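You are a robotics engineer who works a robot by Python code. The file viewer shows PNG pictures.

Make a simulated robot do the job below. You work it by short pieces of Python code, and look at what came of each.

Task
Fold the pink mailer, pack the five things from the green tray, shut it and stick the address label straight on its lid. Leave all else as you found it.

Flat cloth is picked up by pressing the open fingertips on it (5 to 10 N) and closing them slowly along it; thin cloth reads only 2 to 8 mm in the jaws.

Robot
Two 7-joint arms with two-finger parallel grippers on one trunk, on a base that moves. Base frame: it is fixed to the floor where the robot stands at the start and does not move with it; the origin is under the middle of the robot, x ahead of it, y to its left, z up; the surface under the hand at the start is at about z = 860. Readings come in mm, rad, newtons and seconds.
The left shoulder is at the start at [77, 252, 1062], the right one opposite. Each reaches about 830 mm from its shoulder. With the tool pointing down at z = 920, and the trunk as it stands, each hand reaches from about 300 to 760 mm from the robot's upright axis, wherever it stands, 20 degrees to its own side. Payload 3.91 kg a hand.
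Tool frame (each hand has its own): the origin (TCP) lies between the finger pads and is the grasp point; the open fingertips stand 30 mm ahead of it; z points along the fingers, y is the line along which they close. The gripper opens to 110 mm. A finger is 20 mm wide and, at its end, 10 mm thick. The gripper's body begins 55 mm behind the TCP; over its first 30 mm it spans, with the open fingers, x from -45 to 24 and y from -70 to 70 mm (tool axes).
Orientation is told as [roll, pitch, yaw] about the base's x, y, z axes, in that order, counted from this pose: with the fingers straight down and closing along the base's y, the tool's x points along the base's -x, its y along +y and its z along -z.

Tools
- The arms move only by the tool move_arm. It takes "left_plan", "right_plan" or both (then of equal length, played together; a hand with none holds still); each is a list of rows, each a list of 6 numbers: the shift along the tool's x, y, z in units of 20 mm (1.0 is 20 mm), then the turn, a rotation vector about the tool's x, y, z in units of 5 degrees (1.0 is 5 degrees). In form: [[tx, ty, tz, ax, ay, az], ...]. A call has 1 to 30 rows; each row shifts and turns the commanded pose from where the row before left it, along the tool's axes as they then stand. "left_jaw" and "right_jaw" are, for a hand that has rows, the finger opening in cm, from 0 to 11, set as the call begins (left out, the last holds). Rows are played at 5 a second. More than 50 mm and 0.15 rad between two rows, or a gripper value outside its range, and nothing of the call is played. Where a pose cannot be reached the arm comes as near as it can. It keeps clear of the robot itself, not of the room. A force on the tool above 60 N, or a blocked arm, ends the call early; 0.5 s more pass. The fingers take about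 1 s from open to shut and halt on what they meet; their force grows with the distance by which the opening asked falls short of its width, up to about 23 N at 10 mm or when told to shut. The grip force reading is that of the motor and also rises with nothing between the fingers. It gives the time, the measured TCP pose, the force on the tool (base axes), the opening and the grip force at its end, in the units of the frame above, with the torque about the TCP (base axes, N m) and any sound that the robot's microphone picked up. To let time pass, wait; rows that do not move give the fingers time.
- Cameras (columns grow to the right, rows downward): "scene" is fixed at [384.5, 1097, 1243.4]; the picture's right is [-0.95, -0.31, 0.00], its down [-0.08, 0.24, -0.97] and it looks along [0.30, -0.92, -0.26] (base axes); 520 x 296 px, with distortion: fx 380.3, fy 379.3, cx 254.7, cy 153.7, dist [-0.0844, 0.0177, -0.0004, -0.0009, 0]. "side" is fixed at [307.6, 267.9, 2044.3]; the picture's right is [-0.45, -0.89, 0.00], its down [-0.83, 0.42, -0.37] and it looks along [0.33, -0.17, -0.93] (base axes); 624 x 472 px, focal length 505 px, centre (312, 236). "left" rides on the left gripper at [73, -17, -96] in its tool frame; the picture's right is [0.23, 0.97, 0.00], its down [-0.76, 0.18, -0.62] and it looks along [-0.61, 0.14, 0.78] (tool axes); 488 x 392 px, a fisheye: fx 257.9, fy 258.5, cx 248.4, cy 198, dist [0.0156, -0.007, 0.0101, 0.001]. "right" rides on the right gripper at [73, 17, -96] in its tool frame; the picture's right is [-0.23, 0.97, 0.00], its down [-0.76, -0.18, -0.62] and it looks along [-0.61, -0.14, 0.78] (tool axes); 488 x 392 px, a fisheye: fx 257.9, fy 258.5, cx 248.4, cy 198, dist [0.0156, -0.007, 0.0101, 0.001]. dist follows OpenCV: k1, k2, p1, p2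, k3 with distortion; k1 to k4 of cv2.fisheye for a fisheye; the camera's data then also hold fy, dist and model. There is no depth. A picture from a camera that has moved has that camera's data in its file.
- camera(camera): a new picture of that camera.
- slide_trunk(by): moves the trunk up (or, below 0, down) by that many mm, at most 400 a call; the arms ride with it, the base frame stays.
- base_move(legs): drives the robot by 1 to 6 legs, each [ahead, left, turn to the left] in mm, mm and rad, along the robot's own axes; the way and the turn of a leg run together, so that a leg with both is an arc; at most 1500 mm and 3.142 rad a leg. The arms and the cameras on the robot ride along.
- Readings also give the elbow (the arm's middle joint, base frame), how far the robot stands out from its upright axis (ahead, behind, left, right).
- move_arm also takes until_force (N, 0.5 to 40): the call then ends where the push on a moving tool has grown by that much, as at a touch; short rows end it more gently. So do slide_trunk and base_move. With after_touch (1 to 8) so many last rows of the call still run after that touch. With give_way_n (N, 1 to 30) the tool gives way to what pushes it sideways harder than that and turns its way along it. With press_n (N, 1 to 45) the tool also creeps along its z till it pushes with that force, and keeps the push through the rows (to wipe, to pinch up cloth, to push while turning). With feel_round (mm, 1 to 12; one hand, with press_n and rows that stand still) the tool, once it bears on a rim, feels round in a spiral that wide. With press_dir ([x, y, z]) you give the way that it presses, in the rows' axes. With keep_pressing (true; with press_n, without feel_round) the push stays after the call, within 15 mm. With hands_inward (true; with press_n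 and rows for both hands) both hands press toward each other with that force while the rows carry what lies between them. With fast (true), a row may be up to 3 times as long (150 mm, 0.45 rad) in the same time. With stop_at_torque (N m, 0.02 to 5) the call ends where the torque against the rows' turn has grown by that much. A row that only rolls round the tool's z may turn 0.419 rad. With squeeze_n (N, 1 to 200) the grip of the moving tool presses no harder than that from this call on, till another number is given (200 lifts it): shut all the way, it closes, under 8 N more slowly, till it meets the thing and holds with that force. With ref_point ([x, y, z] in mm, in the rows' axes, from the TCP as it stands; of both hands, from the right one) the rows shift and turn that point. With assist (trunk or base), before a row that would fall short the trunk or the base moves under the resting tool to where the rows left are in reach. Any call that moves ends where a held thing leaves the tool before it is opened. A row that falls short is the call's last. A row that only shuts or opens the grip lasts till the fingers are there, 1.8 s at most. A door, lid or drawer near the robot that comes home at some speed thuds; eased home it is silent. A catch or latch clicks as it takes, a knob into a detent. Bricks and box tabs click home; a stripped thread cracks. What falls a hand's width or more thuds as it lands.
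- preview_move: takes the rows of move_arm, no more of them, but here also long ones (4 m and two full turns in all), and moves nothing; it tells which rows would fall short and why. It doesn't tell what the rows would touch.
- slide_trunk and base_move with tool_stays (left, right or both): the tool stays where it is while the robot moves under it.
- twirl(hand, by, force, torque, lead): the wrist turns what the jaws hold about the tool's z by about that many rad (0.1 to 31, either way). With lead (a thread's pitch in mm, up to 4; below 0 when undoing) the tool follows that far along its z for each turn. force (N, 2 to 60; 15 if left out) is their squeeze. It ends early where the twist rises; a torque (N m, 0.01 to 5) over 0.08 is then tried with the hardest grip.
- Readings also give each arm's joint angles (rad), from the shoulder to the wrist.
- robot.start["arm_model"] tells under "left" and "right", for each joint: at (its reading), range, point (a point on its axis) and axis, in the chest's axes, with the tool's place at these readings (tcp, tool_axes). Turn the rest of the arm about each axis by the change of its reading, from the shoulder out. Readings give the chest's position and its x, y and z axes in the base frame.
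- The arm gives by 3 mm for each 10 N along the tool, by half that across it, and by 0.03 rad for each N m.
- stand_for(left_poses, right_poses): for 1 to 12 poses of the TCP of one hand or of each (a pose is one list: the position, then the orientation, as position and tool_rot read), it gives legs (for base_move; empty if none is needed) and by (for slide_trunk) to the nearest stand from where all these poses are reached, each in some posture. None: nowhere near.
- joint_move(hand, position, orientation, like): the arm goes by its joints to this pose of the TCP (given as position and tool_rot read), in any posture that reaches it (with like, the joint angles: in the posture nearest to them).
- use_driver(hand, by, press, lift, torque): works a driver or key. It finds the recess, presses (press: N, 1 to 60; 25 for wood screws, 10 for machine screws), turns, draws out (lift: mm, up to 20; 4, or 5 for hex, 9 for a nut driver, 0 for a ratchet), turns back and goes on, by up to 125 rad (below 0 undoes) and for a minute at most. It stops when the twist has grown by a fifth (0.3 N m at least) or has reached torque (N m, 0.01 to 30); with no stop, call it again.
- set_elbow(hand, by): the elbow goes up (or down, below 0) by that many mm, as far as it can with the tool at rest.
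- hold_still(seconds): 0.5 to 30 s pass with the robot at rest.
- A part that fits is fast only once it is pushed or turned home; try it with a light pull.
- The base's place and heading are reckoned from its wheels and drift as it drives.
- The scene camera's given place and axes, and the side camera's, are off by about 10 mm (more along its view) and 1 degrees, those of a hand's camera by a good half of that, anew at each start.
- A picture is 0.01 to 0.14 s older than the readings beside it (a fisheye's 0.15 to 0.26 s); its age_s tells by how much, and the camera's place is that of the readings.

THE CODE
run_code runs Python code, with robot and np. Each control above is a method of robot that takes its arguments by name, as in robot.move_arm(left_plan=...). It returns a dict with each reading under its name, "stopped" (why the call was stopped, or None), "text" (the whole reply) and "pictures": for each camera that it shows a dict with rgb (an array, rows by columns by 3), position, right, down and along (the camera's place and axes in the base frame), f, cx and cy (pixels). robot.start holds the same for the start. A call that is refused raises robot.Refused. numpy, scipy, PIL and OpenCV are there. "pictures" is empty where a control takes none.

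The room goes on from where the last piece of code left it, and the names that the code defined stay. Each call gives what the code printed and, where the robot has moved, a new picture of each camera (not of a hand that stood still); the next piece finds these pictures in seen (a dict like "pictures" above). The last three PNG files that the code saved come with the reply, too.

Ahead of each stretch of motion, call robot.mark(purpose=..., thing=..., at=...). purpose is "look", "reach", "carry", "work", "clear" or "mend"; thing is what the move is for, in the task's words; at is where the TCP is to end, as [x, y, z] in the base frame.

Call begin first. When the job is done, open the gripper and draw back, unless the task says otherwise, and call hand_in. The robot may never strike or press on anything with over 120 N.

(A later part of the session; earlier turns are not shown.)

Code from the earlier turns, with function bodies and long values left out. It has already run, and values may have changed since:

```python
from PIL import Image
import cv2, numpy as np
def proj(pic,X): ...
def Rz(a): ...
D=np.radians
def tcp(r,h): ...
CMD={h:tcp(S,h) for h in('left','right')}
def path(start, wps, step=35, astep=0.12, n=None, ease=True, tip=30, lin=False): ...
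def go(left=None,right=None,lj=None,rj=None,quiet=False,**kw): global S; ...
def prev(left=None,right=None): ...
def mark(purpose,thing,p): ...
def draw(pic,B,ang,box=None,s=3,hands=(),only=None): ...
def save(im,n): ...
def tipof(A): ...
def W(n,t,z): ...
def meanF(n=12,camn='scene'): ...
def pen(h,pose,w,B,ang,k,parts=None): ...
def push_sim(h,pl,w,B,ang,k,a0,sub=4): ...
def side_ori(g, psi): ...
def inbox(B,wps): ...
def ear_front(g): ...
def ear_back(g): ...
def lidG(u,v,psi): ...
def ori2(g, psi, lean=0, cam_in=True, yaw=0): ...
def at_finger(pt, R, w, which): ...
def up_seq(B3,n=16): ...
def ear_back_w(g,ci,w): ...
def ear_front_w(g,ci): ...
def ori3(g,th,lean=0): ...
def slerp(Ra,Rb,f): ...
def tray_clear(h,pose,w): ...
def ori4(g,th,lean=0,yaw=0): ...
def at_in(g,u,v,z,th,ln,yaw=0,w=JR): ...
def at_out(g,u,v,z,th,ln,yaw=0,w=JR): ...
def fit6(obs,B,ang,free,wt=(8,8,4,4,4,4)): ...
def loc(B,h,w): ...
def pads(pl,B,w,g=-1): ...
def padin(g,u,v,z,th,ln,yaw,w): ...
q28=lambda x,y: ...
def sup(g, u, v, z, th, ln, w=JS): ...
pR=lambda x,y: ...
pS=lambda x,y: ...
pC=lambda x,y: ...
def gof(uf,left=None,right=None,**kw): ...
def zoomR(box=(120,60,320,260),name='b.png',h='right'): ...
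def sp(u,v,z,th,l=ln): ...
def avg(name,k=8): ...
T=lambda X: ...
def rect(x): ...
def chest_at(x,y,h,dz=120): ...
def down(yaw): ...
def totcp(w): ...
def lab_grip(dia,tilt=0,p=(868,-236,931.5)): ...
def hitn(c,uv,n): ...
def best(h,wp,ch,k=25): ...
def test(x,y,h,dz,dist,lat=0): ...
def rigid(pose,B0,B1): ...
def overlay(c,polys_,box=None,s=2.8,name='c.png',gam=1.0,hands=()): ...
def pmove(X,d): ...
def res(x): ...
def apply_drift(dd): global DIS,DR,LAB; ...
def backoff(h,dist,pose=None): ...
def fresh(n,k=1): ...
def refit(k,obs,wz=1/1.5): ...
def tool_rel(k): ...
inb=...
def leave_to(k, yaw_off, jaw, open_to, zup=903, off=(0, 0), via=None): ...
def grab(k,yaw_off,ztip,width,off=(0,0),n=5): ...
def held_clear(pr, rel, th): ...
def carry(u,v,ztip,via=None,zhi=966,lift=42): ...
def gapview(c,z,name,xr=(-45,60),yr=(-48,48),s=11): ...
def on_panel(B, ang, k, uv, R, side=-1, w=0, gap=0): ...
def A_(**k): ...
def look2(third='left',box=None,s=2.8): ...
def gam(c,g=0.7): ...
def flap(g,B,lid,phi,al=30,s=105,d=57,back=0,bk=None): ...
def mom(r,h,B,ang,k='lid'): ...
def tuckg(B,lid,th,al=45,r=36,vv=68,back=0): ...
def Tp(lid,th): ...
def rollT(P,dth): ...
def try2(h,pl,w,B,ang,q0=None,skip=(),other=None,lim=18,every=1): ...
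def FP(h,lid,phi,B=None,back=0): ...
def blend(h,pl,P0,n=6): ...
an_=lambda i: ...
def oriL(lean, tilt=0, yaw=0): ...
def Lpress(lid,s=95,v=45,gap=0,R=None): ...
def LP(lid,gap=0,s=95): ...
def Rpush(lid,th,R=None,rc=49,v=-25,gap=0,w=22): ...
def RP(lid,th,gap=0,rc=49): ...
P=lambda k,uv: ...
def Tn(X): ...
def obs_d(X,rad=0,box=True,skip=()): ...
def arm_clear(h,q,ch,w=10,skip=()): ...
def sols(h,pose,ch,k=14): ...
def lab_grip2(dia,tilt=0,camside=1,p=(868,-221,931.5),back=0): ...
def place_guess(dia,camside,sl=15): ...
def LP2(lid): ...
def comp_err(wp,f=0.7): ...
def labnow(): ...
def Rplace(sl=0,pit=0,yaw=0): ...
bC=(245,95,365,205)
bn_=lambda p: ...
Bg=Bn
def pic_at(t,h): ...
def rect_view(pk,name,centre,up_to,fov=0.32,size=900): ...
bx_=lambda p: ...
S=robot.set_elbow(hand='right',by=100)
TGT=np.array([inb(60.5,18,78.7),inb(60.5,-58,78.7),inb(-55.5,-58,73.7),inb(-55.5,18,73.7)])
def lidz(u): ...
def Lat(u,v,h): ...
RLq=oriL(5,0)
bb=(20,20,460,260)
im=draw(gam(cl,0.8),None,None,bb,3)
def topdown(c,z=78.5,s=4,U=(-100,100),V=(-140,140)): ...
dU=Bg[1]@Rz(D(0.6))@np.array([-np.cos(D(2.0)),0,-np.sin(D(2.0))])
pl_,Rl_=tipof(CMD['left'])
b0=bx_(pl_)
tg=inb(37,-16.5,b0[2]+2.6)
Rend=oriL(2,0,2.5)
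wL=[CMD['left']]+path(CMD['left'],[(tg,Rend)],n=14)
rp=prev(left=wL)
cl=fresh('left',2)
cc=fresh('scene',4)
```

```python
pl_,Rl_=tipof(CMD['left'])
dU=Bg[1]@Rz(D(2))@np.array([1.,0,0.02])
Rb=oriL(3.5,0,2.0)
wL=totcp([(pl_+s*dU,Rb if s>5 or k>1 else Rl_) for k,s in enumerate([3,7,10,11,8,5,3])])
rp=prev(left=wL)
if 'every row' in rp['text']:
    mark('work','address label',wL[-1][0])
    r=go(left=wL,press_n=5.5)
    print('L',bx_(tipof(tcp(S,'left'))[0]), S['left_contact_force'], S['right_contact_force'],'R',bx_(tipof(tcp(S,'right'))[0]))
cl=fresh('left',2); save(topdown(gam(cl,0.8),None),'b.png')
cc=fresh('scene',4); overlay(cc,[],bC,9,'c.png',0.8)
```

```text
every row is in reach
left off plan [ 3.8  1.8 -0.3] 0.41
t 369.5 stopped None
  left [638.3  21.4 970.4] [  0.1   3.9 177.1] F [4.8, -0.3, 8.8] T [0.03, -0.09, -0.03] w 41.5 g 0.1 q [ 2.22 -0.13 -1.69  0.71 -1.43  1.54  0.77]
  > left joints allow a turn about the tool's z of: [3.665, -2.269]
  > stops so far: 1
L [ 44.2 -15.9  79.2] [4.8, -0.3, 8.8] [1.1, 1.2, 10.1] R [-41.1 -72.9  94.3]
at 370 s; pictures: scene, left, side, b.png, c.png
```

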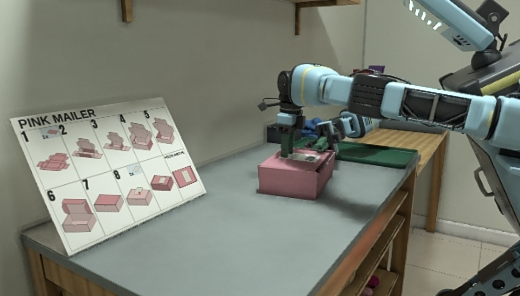

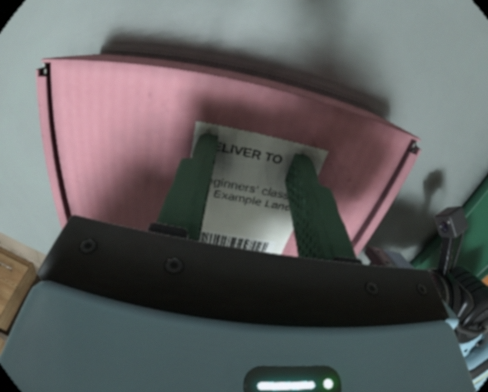

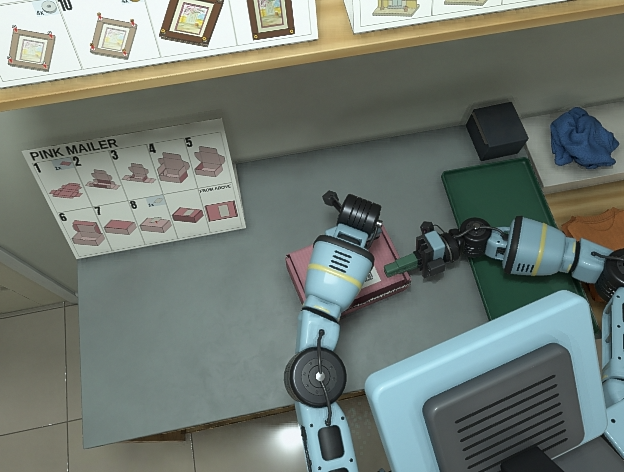

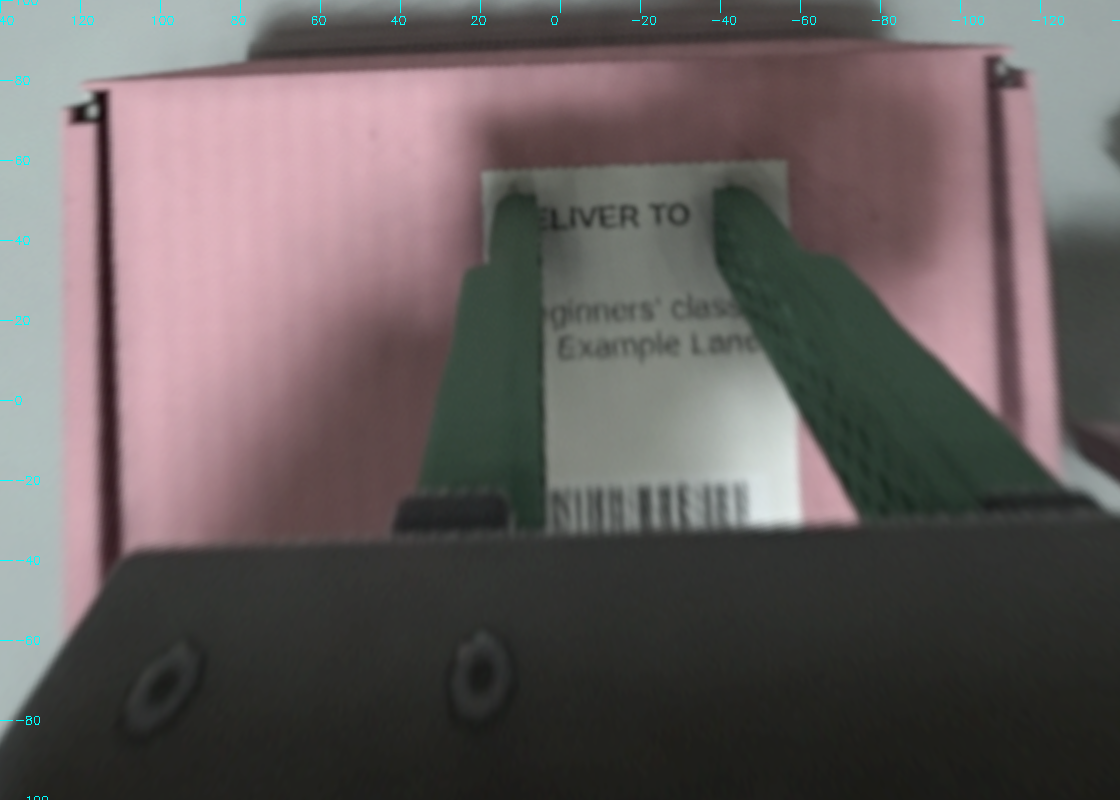

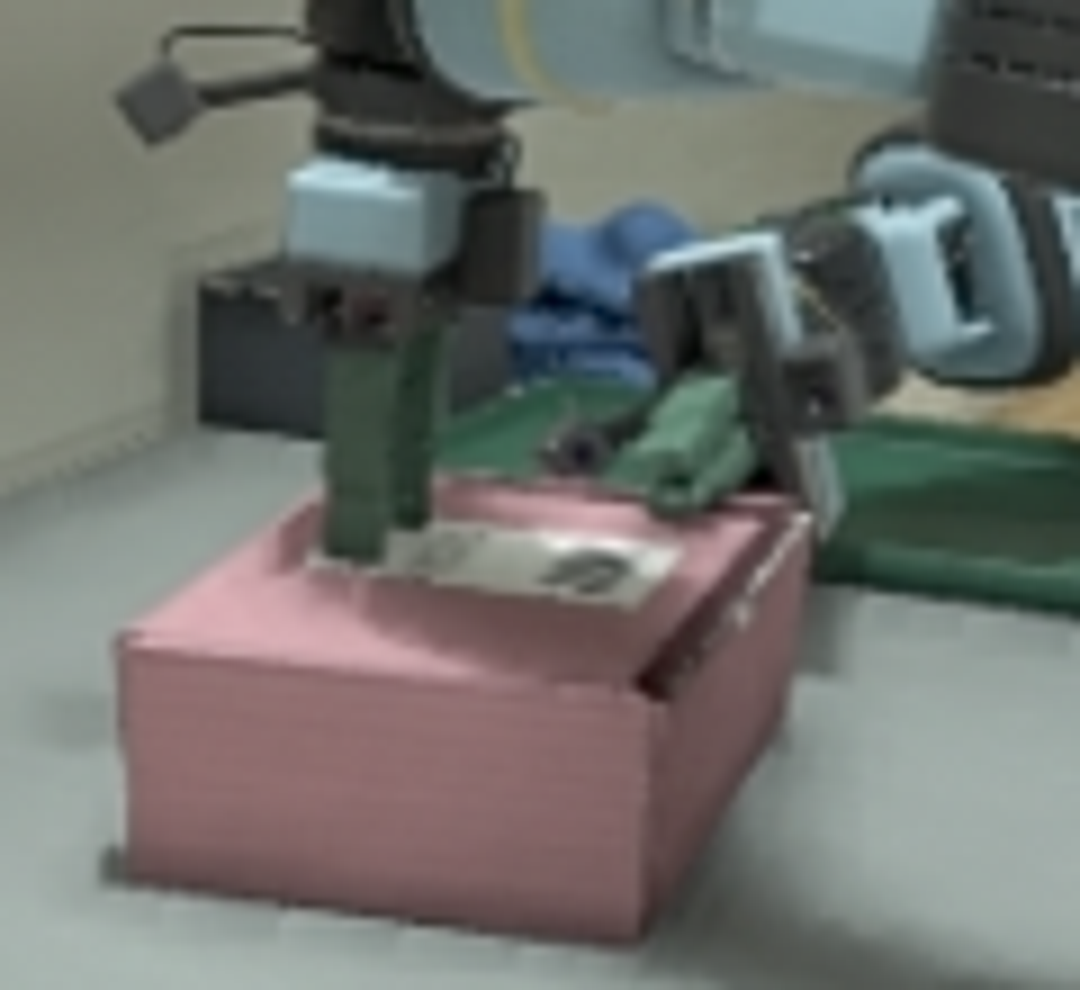

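```python
pl_,Rl_=tipof(CMD['left'])
dU=Bg[1]@Rz(D(2))@np.array([1.,0,0.02])
wL=totcp([(pl_-s*dU,Rl_) for s in [0,1,3,6,9,12,14]])
mark('work','pink mailer',wL[-1][0])
r=go(left=wL,press_n=11)
print('L',bx_(tipof(tcp(S,'left'))[0]), S['left_contact_force'], S['right_contact_force'],'R',bx_(tipof(tcp(S,'right'))[0]))
cl=fresh('left',2); save(topdown(gam(cl,0.8),None),'b.png')
cc=fresh('scene',4); overlay(cc,[],bC,9,'c.png',0.8)
```

```text
left off plan [1.2 0.7 0.4] 0.31
t 371.2 stopped None
  left [625.6  22.5 970.5] [ -0.1   4.2 177.1] F [5.5, -0.1, 10.9] T [-0.02, -0.12, 0.02] w 41.8 g 0.1 q [ 2.23 -0.07 -1.69  0.84 -1.43  1.53  0.84]
  > left joints allow a turn about the tool's z of: [3.84, -2.094]
  > stops so far: 1
L [ 31.6 -15.8  79.3] [5.5, -0.1, 10.9] [0.2, 0.7, 10.1] R [-41.3 -72.8  94.2]
at 371 s; pictures: scene, left, side, b.png, c.png
```

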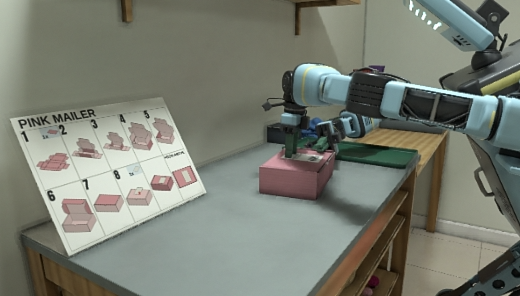

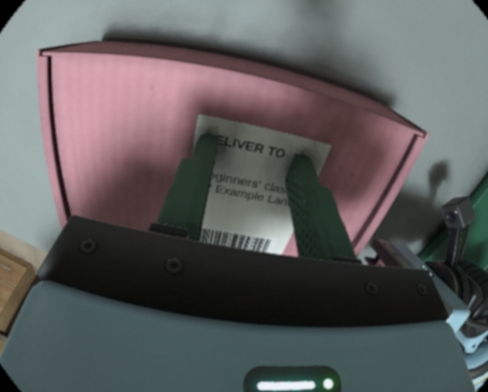

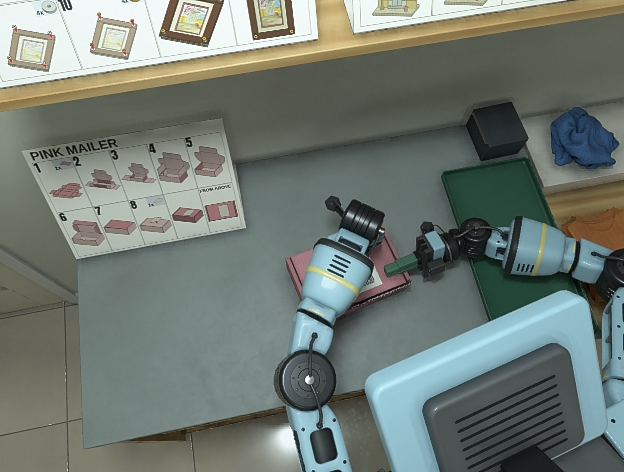

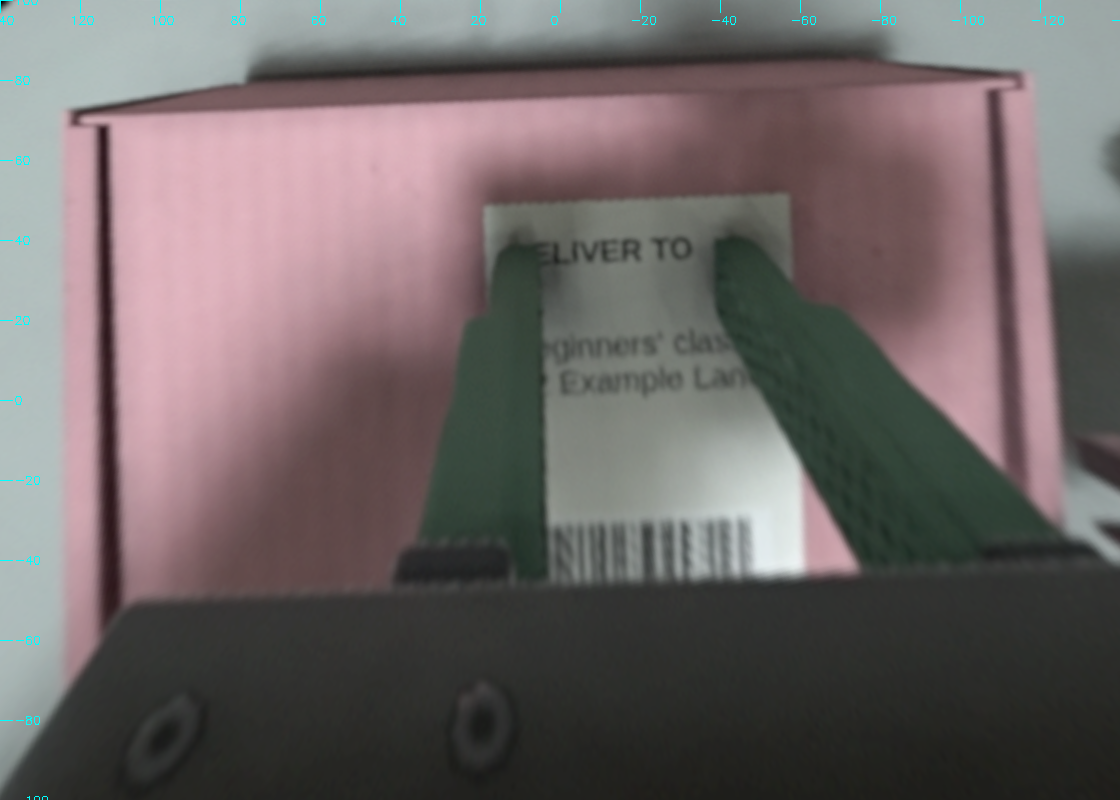

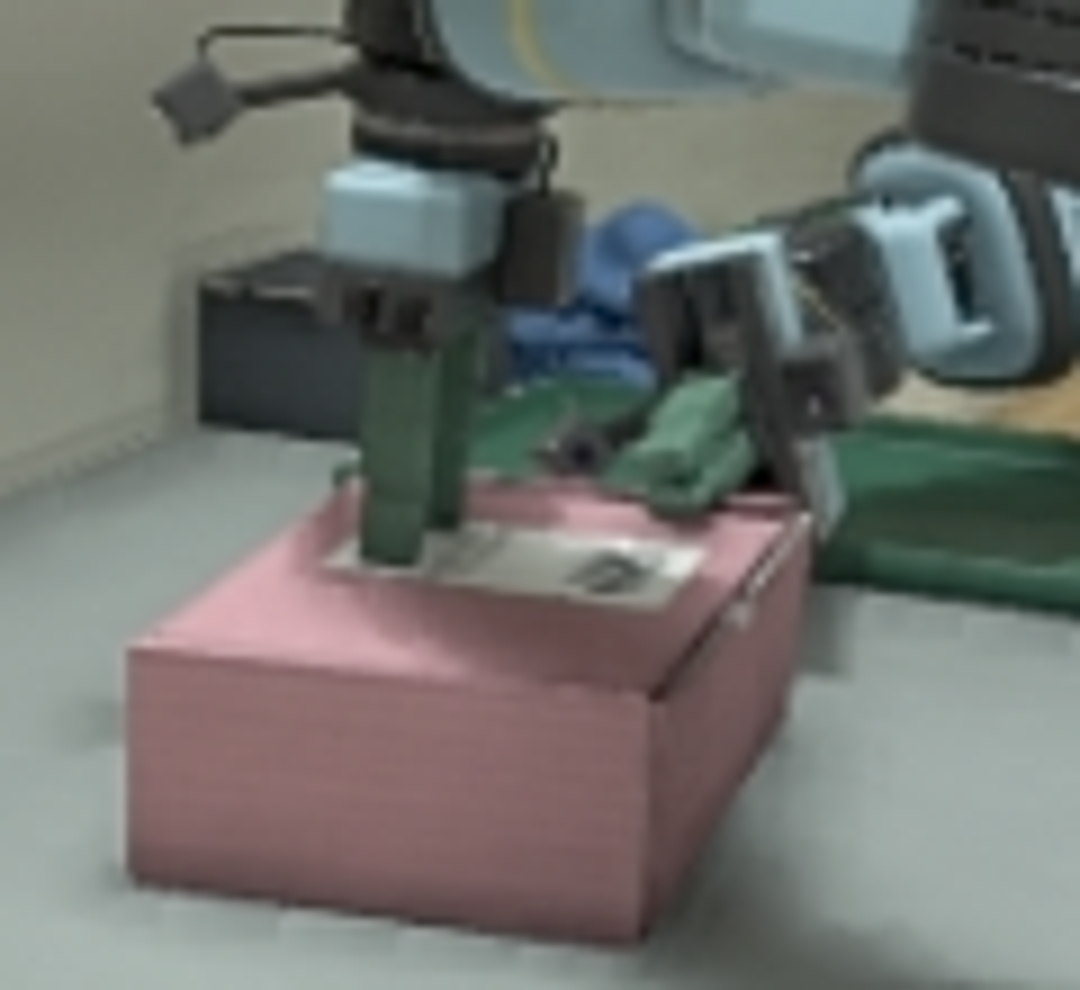

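```python
pl_,Rl_=tipof(CMD['left']); pr,Rr_=tipof(CMD['right'])
wL=path(CMD['left'],[(pl_+np.array([0,0,12.]),Rl_),(inb(5,20,150),oriL(4,0,2))],n=6)
wR=path(CMD['right'],[(pr+np.array([0,0,12.]),Rr_),(pr-45*Bg[1][:,1]+np.array([0,0,55.]),Rr_)],n=6)
rp=prev(left=wL,right=wR)
if 'every row' in rp['text']:
    mark('clear','pink mailer',wL[-1][0])
    r=go(left=wL,right=wR)
    print(S['right_elbow'])
cl=fresh('left',2); save(topdown(gam(cl,0.8),None),'b.png')
cc=fresh('scene',4); overlay(cc,[],bC,9,'c.png',0.8)
cr=fresh('right',2); overlay(cr,[],None,2.4,'a.png',0.8)
```

```text
every row is in reach
left off plan [-2.1 -2.2 -3.1] 0.48
right off plan [ 0.5  0.8 -5.8] 0.42
t 372.8 stopped None
  left [ 599.8   58.9 1038.1] [  0.    3.6 177.2] F [0.1, -0.1, 0.9] T [0.0, -0.04, 0.03] w 41.9 g 0.0 q [ 2.35  0.08 -1.63  1.06 -1.37  1.63  0.92]
  right [ 543.5 -103.7 1007.5] [-85.7 -15.4 174.4] F [0.3, -0.5, 0.0] T [0.0, 0.0, 0.01] w 6.0 g 0.1 q [ 1.95  1.   -1.64  1.7  -0.02  0.76  0.1 ]
  > left joints allow a turn about the tool's z of: [3.84, -2.094]
  > right joints allow a turn about the tool's z of: [3.491, -3.84]
  > stops so far: 1
[282.0, -472.7, 1073.8]
at 373 s; pictures: scene, right, left, side, b.png, c.png, a.png
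```

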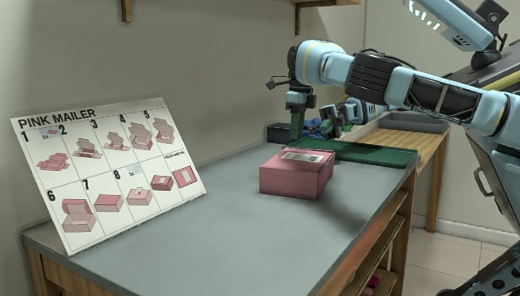

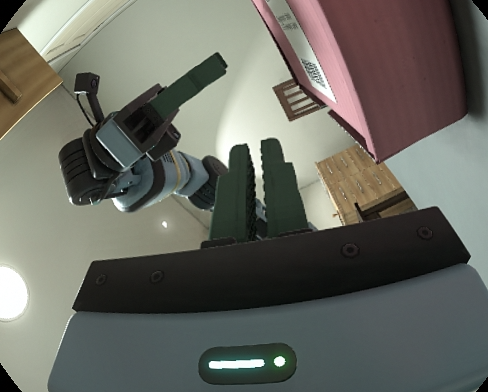

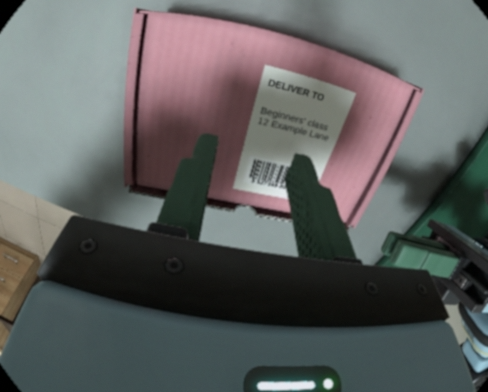

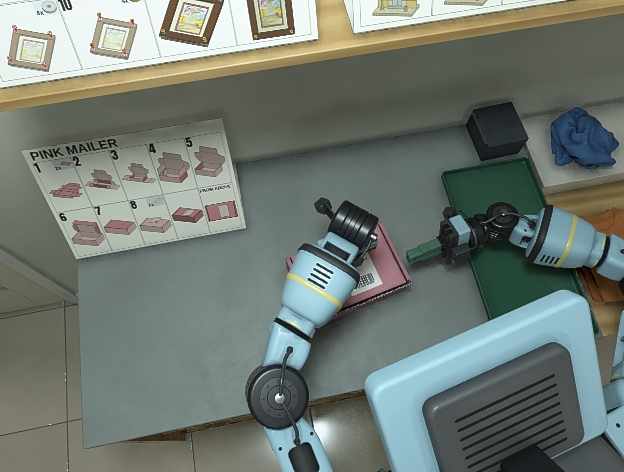

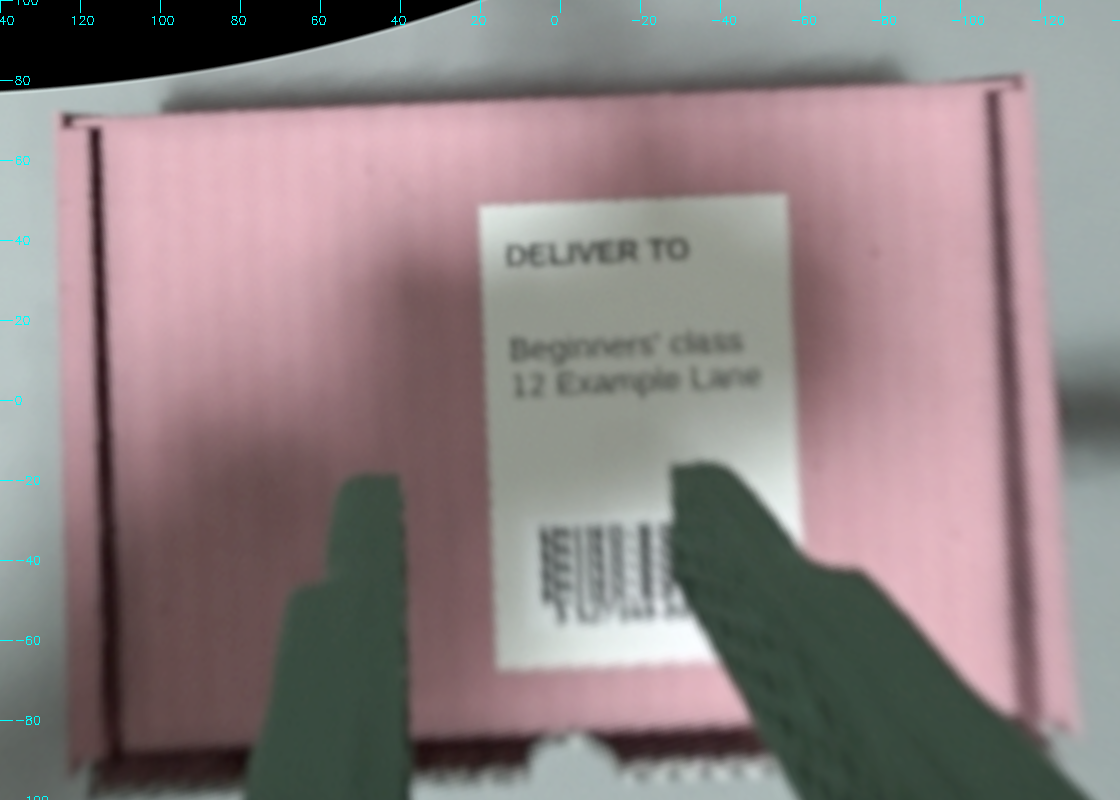

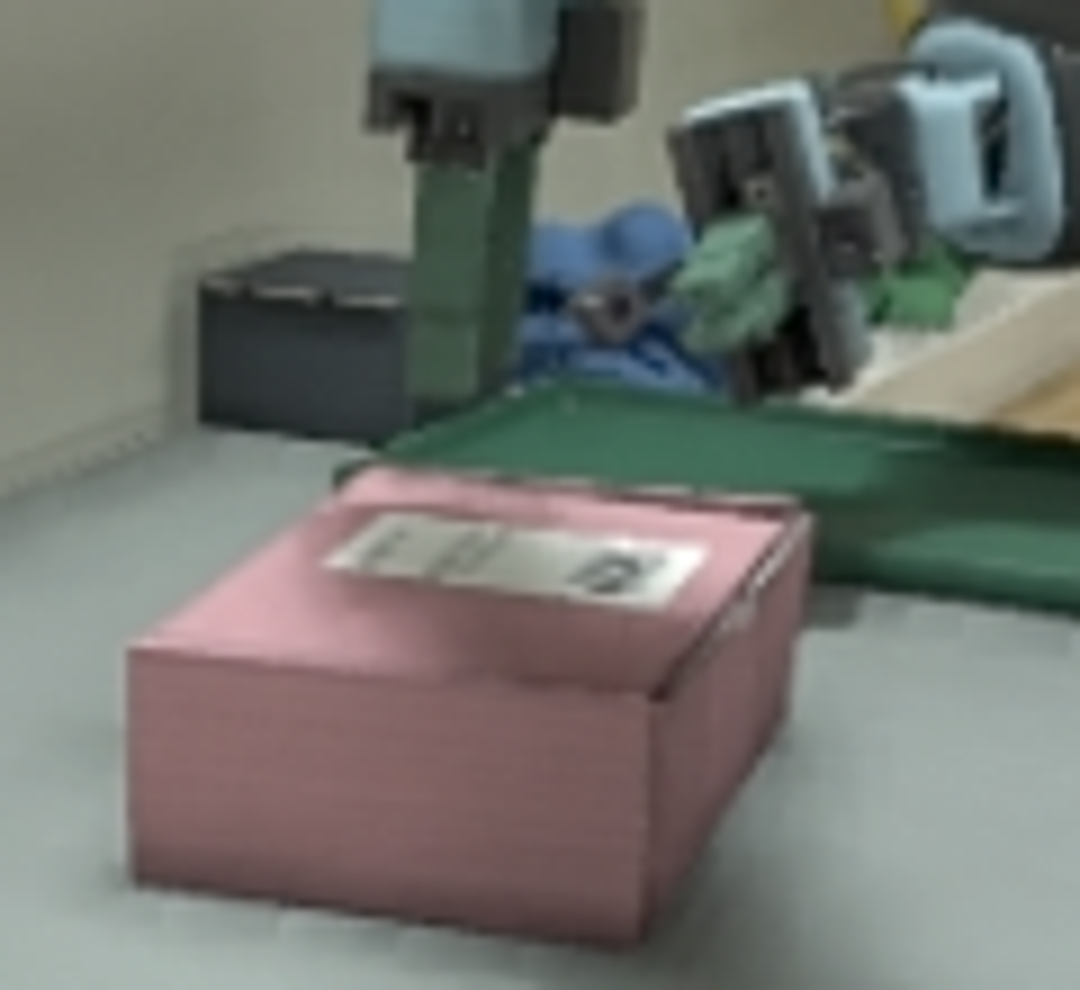

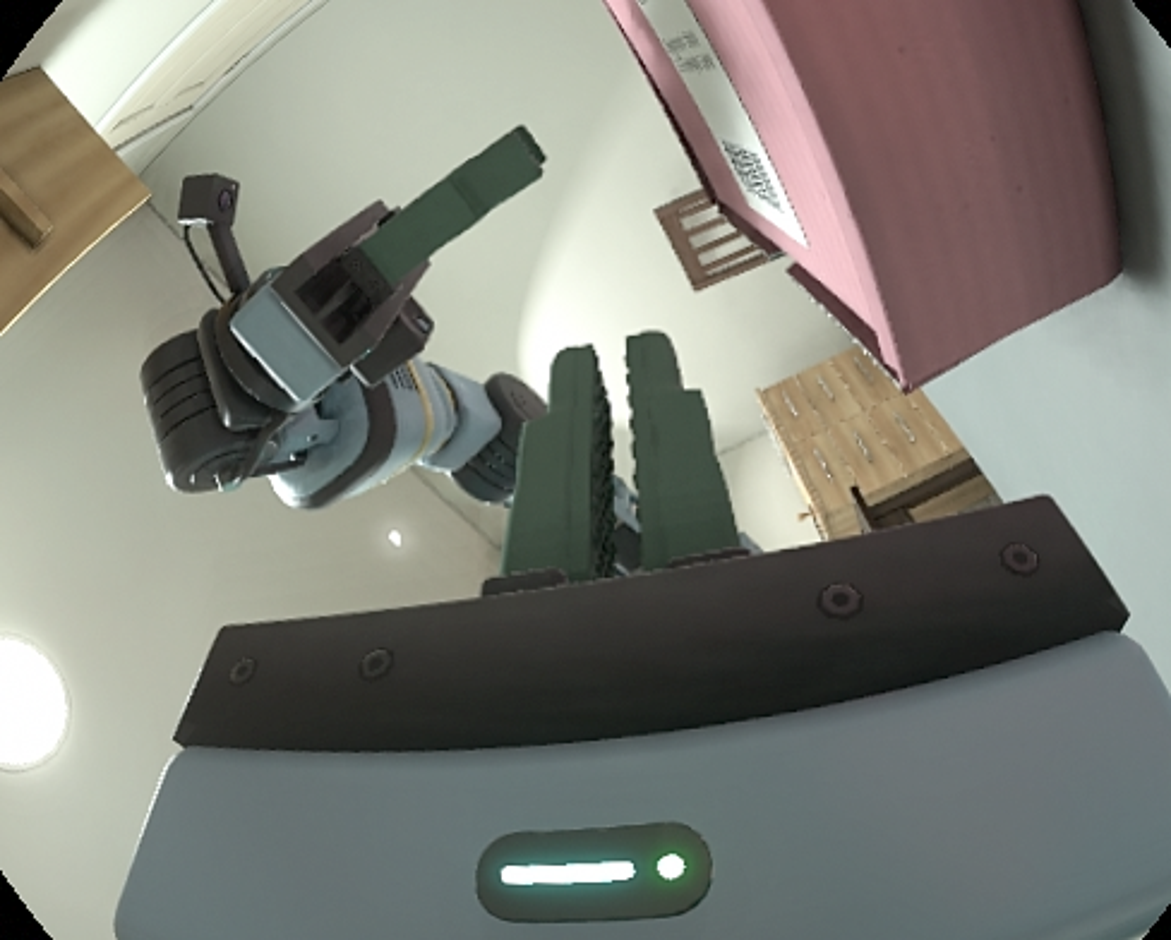

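```python
pl_,Rl_=tipof(CMD['left']); pr,Rr_=tipof(CMD['right'])
wL=path(CMD['left'],[(inb(-45,235,215),oriL(5,0,10))],n=9)
wR=path(CMD['right'],[(pr+Bg[1]@np.array([-10,-65,80.]),Rr_)],n=9)
rp=prev(left=wL,right=wR)
if 'every row' in rp['text']:
    mark('clear','pink mailer',wL[-1][0])
    r=go(left=wL,right=wR,lj=80,rj=70)
    print(S['right_elbow'],S['left_elbow'])
cs=fresh('side',6); overlay(cs,[],(270,200,430,330),7,'a.png',0.8)
cc=fresh('scene',4); overlay(cc,[],bC,9,'c.png',0.8)
save(topdown(gam(cs,0.8),None,U=(-110,100)),'b.png')
```

```text
every row is in reach
left off plan [-2.4 -0.8 -4.6] 0.76
right off plan [ 0.9  1.6 -5.5] 0.39
t 374.9 stopped None
  left [ 568.3  278.5 1101.6] [  -0.1    4.3 -175.3] F [-0.1, -0.3, -0.3] T [0.03, -0.01, -0.01] w 80.1 g 0.0 q [ 2.47  0.65 -1.61  1.45 -1.35  1.76  0.89]
  right [ 528.5 -166.9 1087.8] [-85.7 -15.3 174.2] F [0.3, -0.3, 0.1] T [0.0, -0.01, 0.01] w 70.0 g 0.0 q [ 2.14  1.16 -1.66  1.73 -0.04  0.9   0.28]
  > left joints allow a turn about the tool's z of: [3.84, -2.094]
  > right joints allow a turn about the tool's z of: [3.142, -4.014]
  > stops so far: 1
[239.5, -503.6, 1112.0] [328.7, 473.9, 1212.3]
at 375 s; pictures: scene, right, left, side, a.png, c.png, b.png
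```

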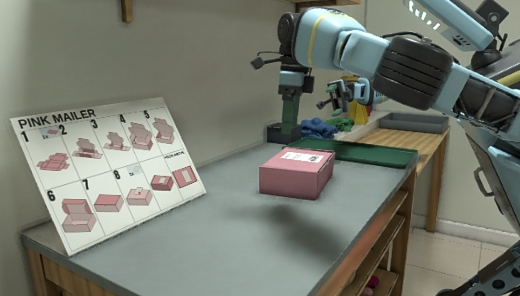

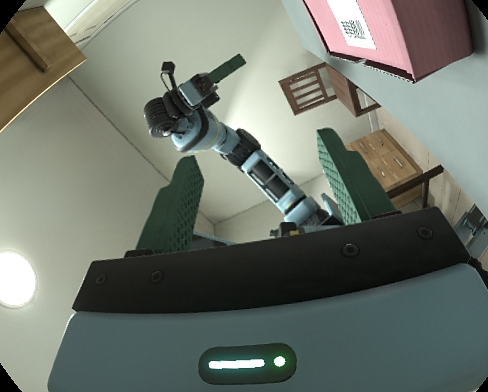

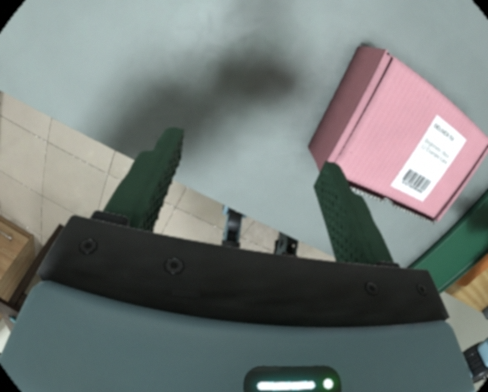

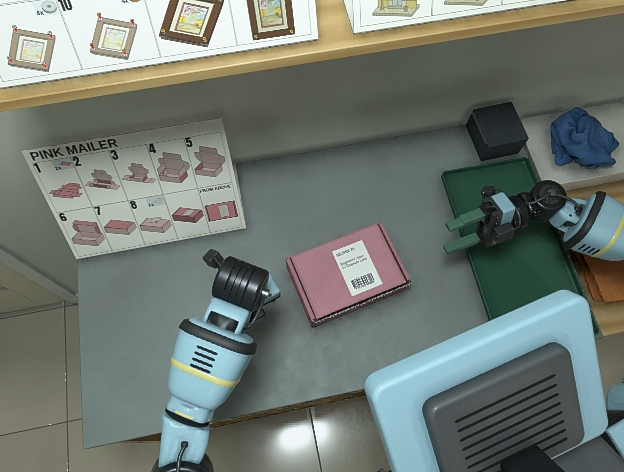

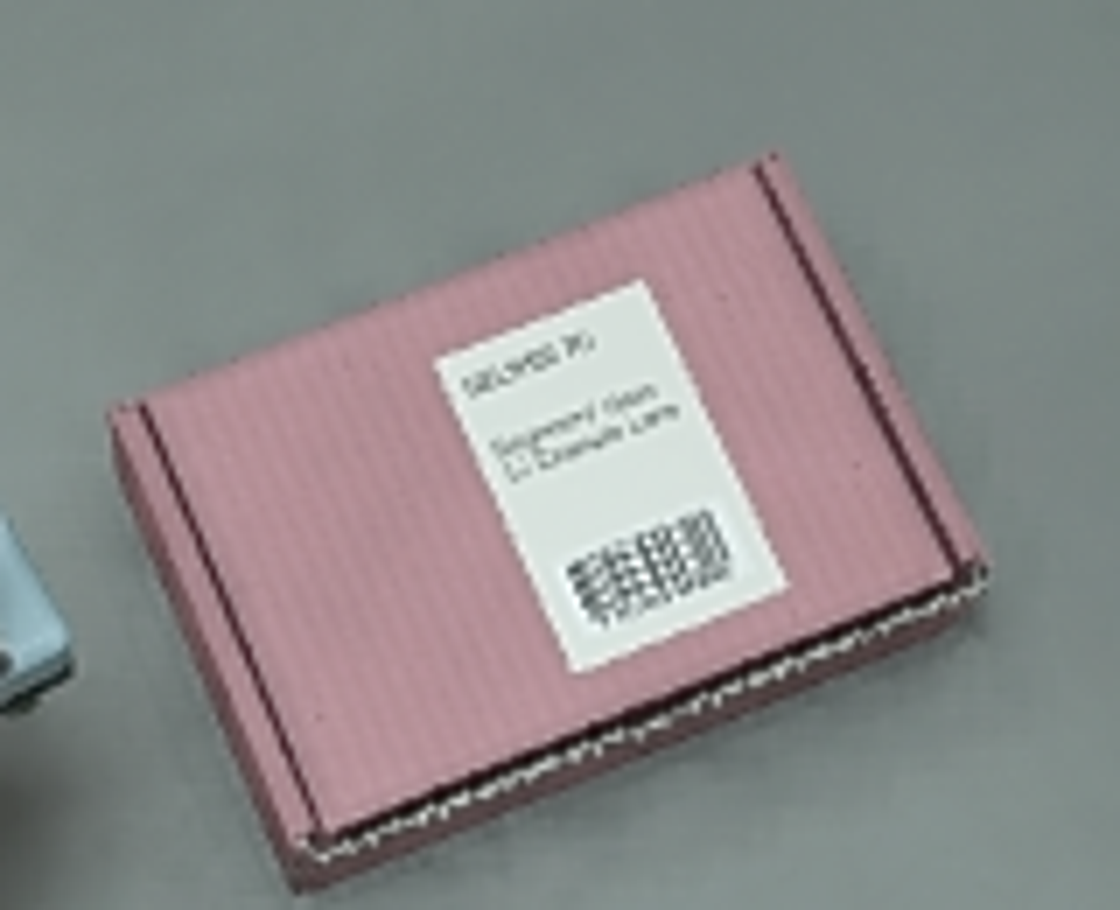

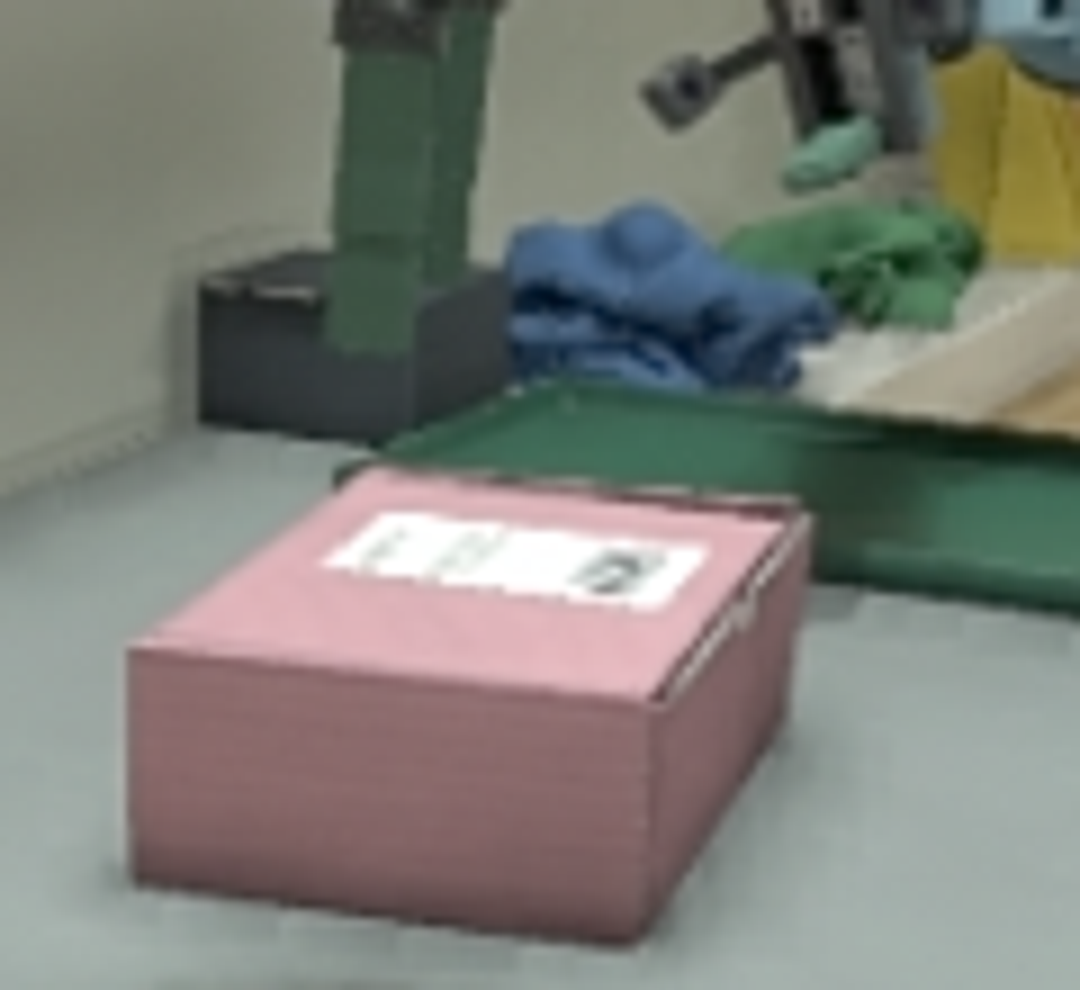

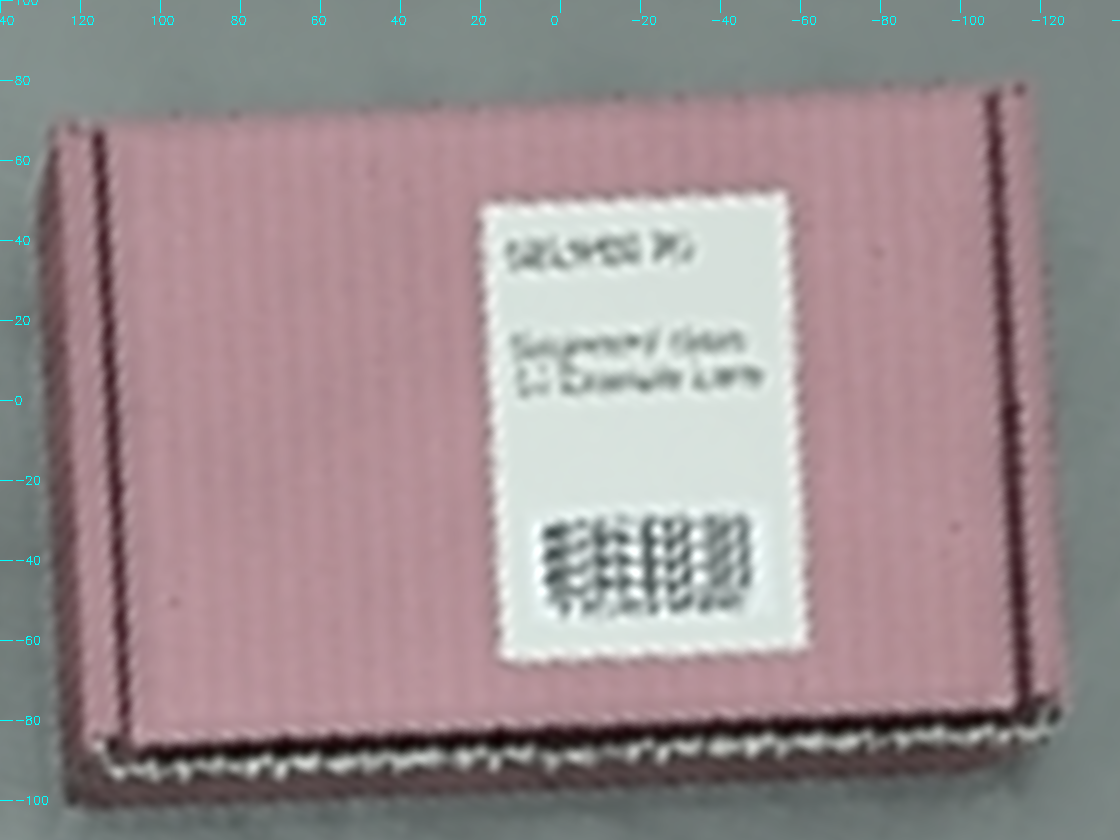

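```python
before=cs['rgb'].astype(float)
r=robot.hold_still(seconds=3)
cs2=fresh('side',6); cc2=fresh('scene',6)
d=np.abs(cs2['rgb'].astype(float)-before)[215:330,280:420].mean(2); print('change on the box',d.mean().round(2),d.max().round(1))
st=robot.start['pictures']
def up(a,s): return np.array(Image.fromarray(np.asarray(a).astype(np.uint8)).resize((int(a.shape[1]*s),int(a.shape[0]*s)),Image.BICUBIC))
save(np.vstack([up(st['side']['rgb'][80:400],2),up(cs2['rgb'][80:400],2)]),'a.png')
save(np.vstack([up(st['scene']['rgb'],2.2),up(cc2['rgb'],2.2)]),'b.png')
```

```text
change on the box 1.16 30.7
at 378 s; pictures: scene, side, a.png, b.png
```

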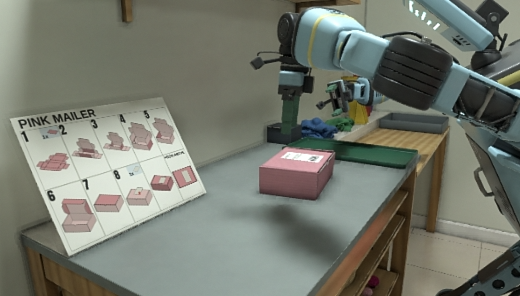

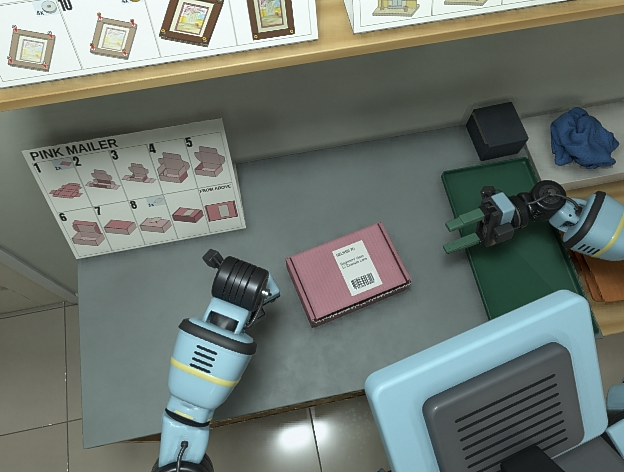

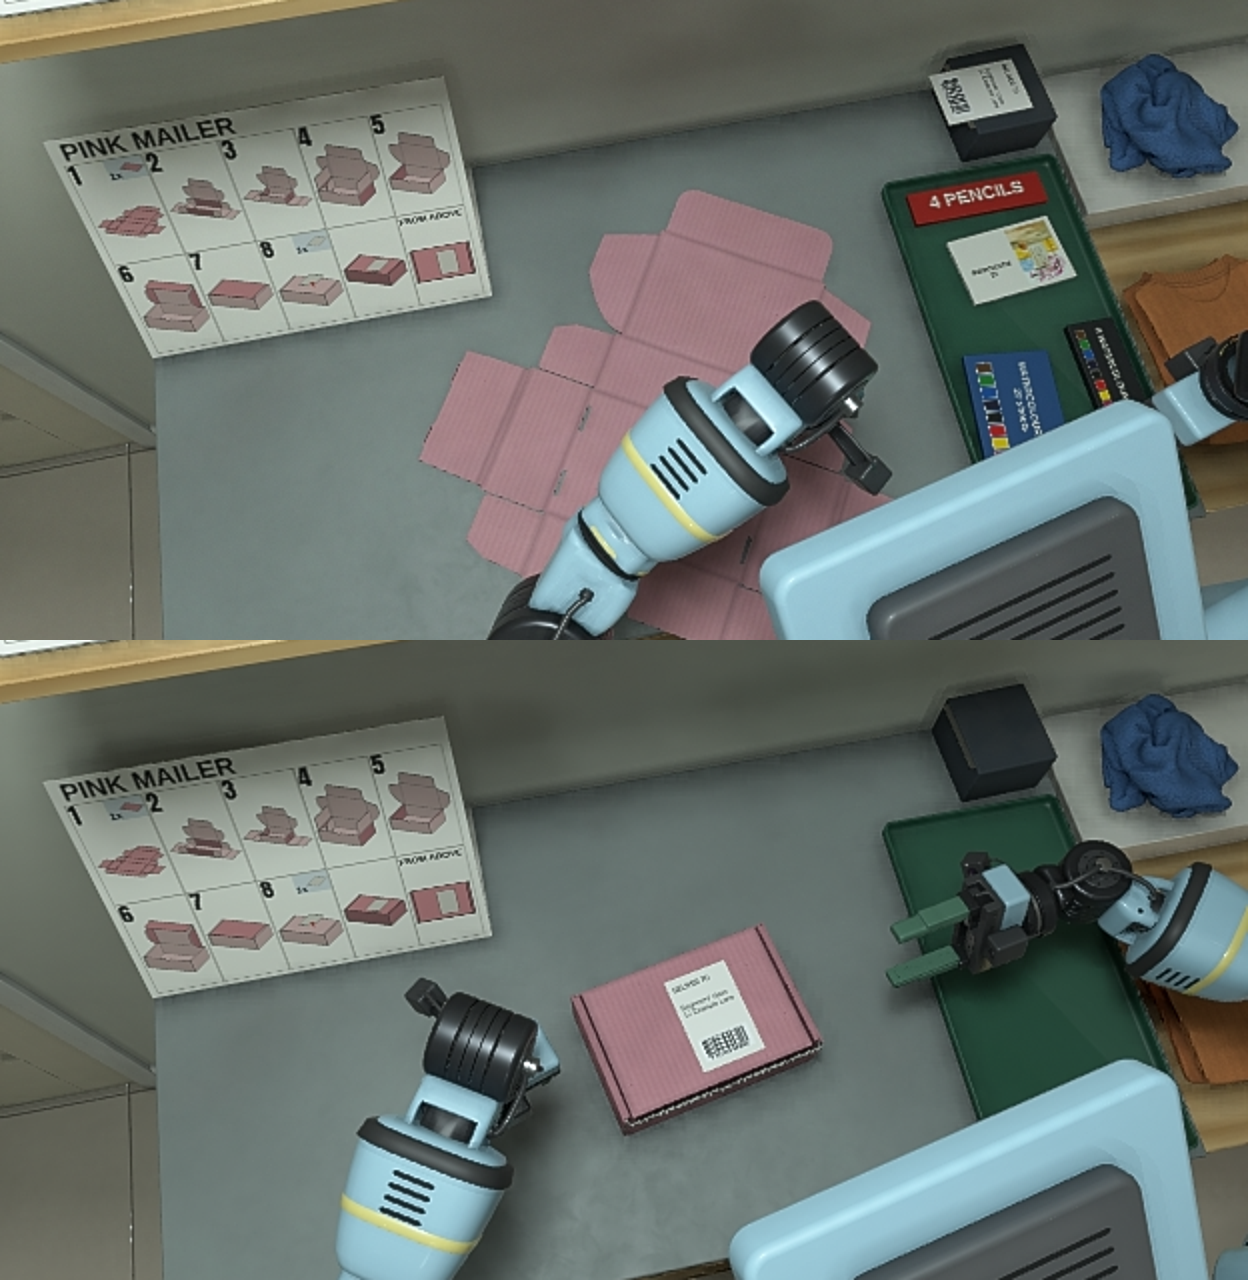

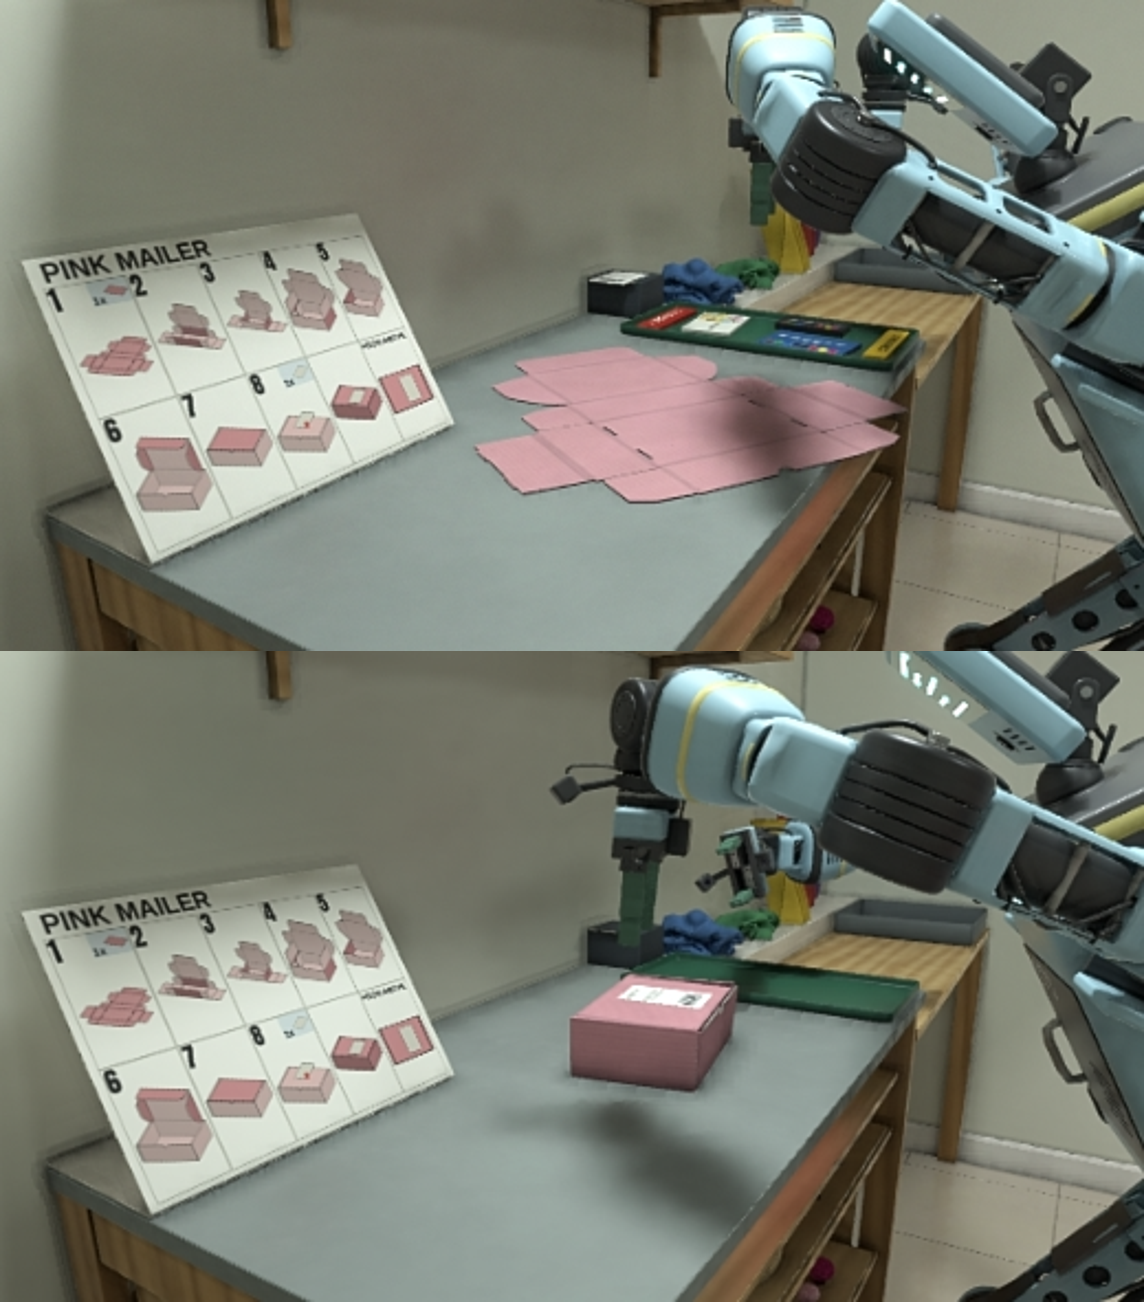

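```python
robot.hold_still(seconds=8)
cs3=fresh('side',6); cc3=fresh('scene',6)
A=[x[215:330,280:420].astype(float) for x in (before,cs2['rgb'],cs3['rgb'])]
d1=np.abs(A[1]-A[0]); d2=np.abs(A[2]-A[1])
print(d1.mean().round(2),d1.mean(2).max().round(1),d2.mean().round(2),d2.mean(2).max().round(1))
save(np.vstack([np.hstack([up(A[0],4),up(A[2],4)]),np.hstack([up(np.clip(d1*6,0,255),4),up(np.clip(d2*6,0,255),4)])]),'a.png')
B=[x['rgb'][140:205,250:345].astype(float) for x in (cc,cc2,cc3)]
save(np.vstack([np.hstack([up(B[0],6),up(B[2],6)]),np.hstack([up(np.clip(np.abs(B[1]-B[0])*6,0,255),6),up(np.clip(np.abs(B[2]-B[1])*6,0,255),6)])]),'b.png')
```

```text
1.16 30.7 1.14 10.0
at 386 s; pictures: scene, side, a.png, b.png
```

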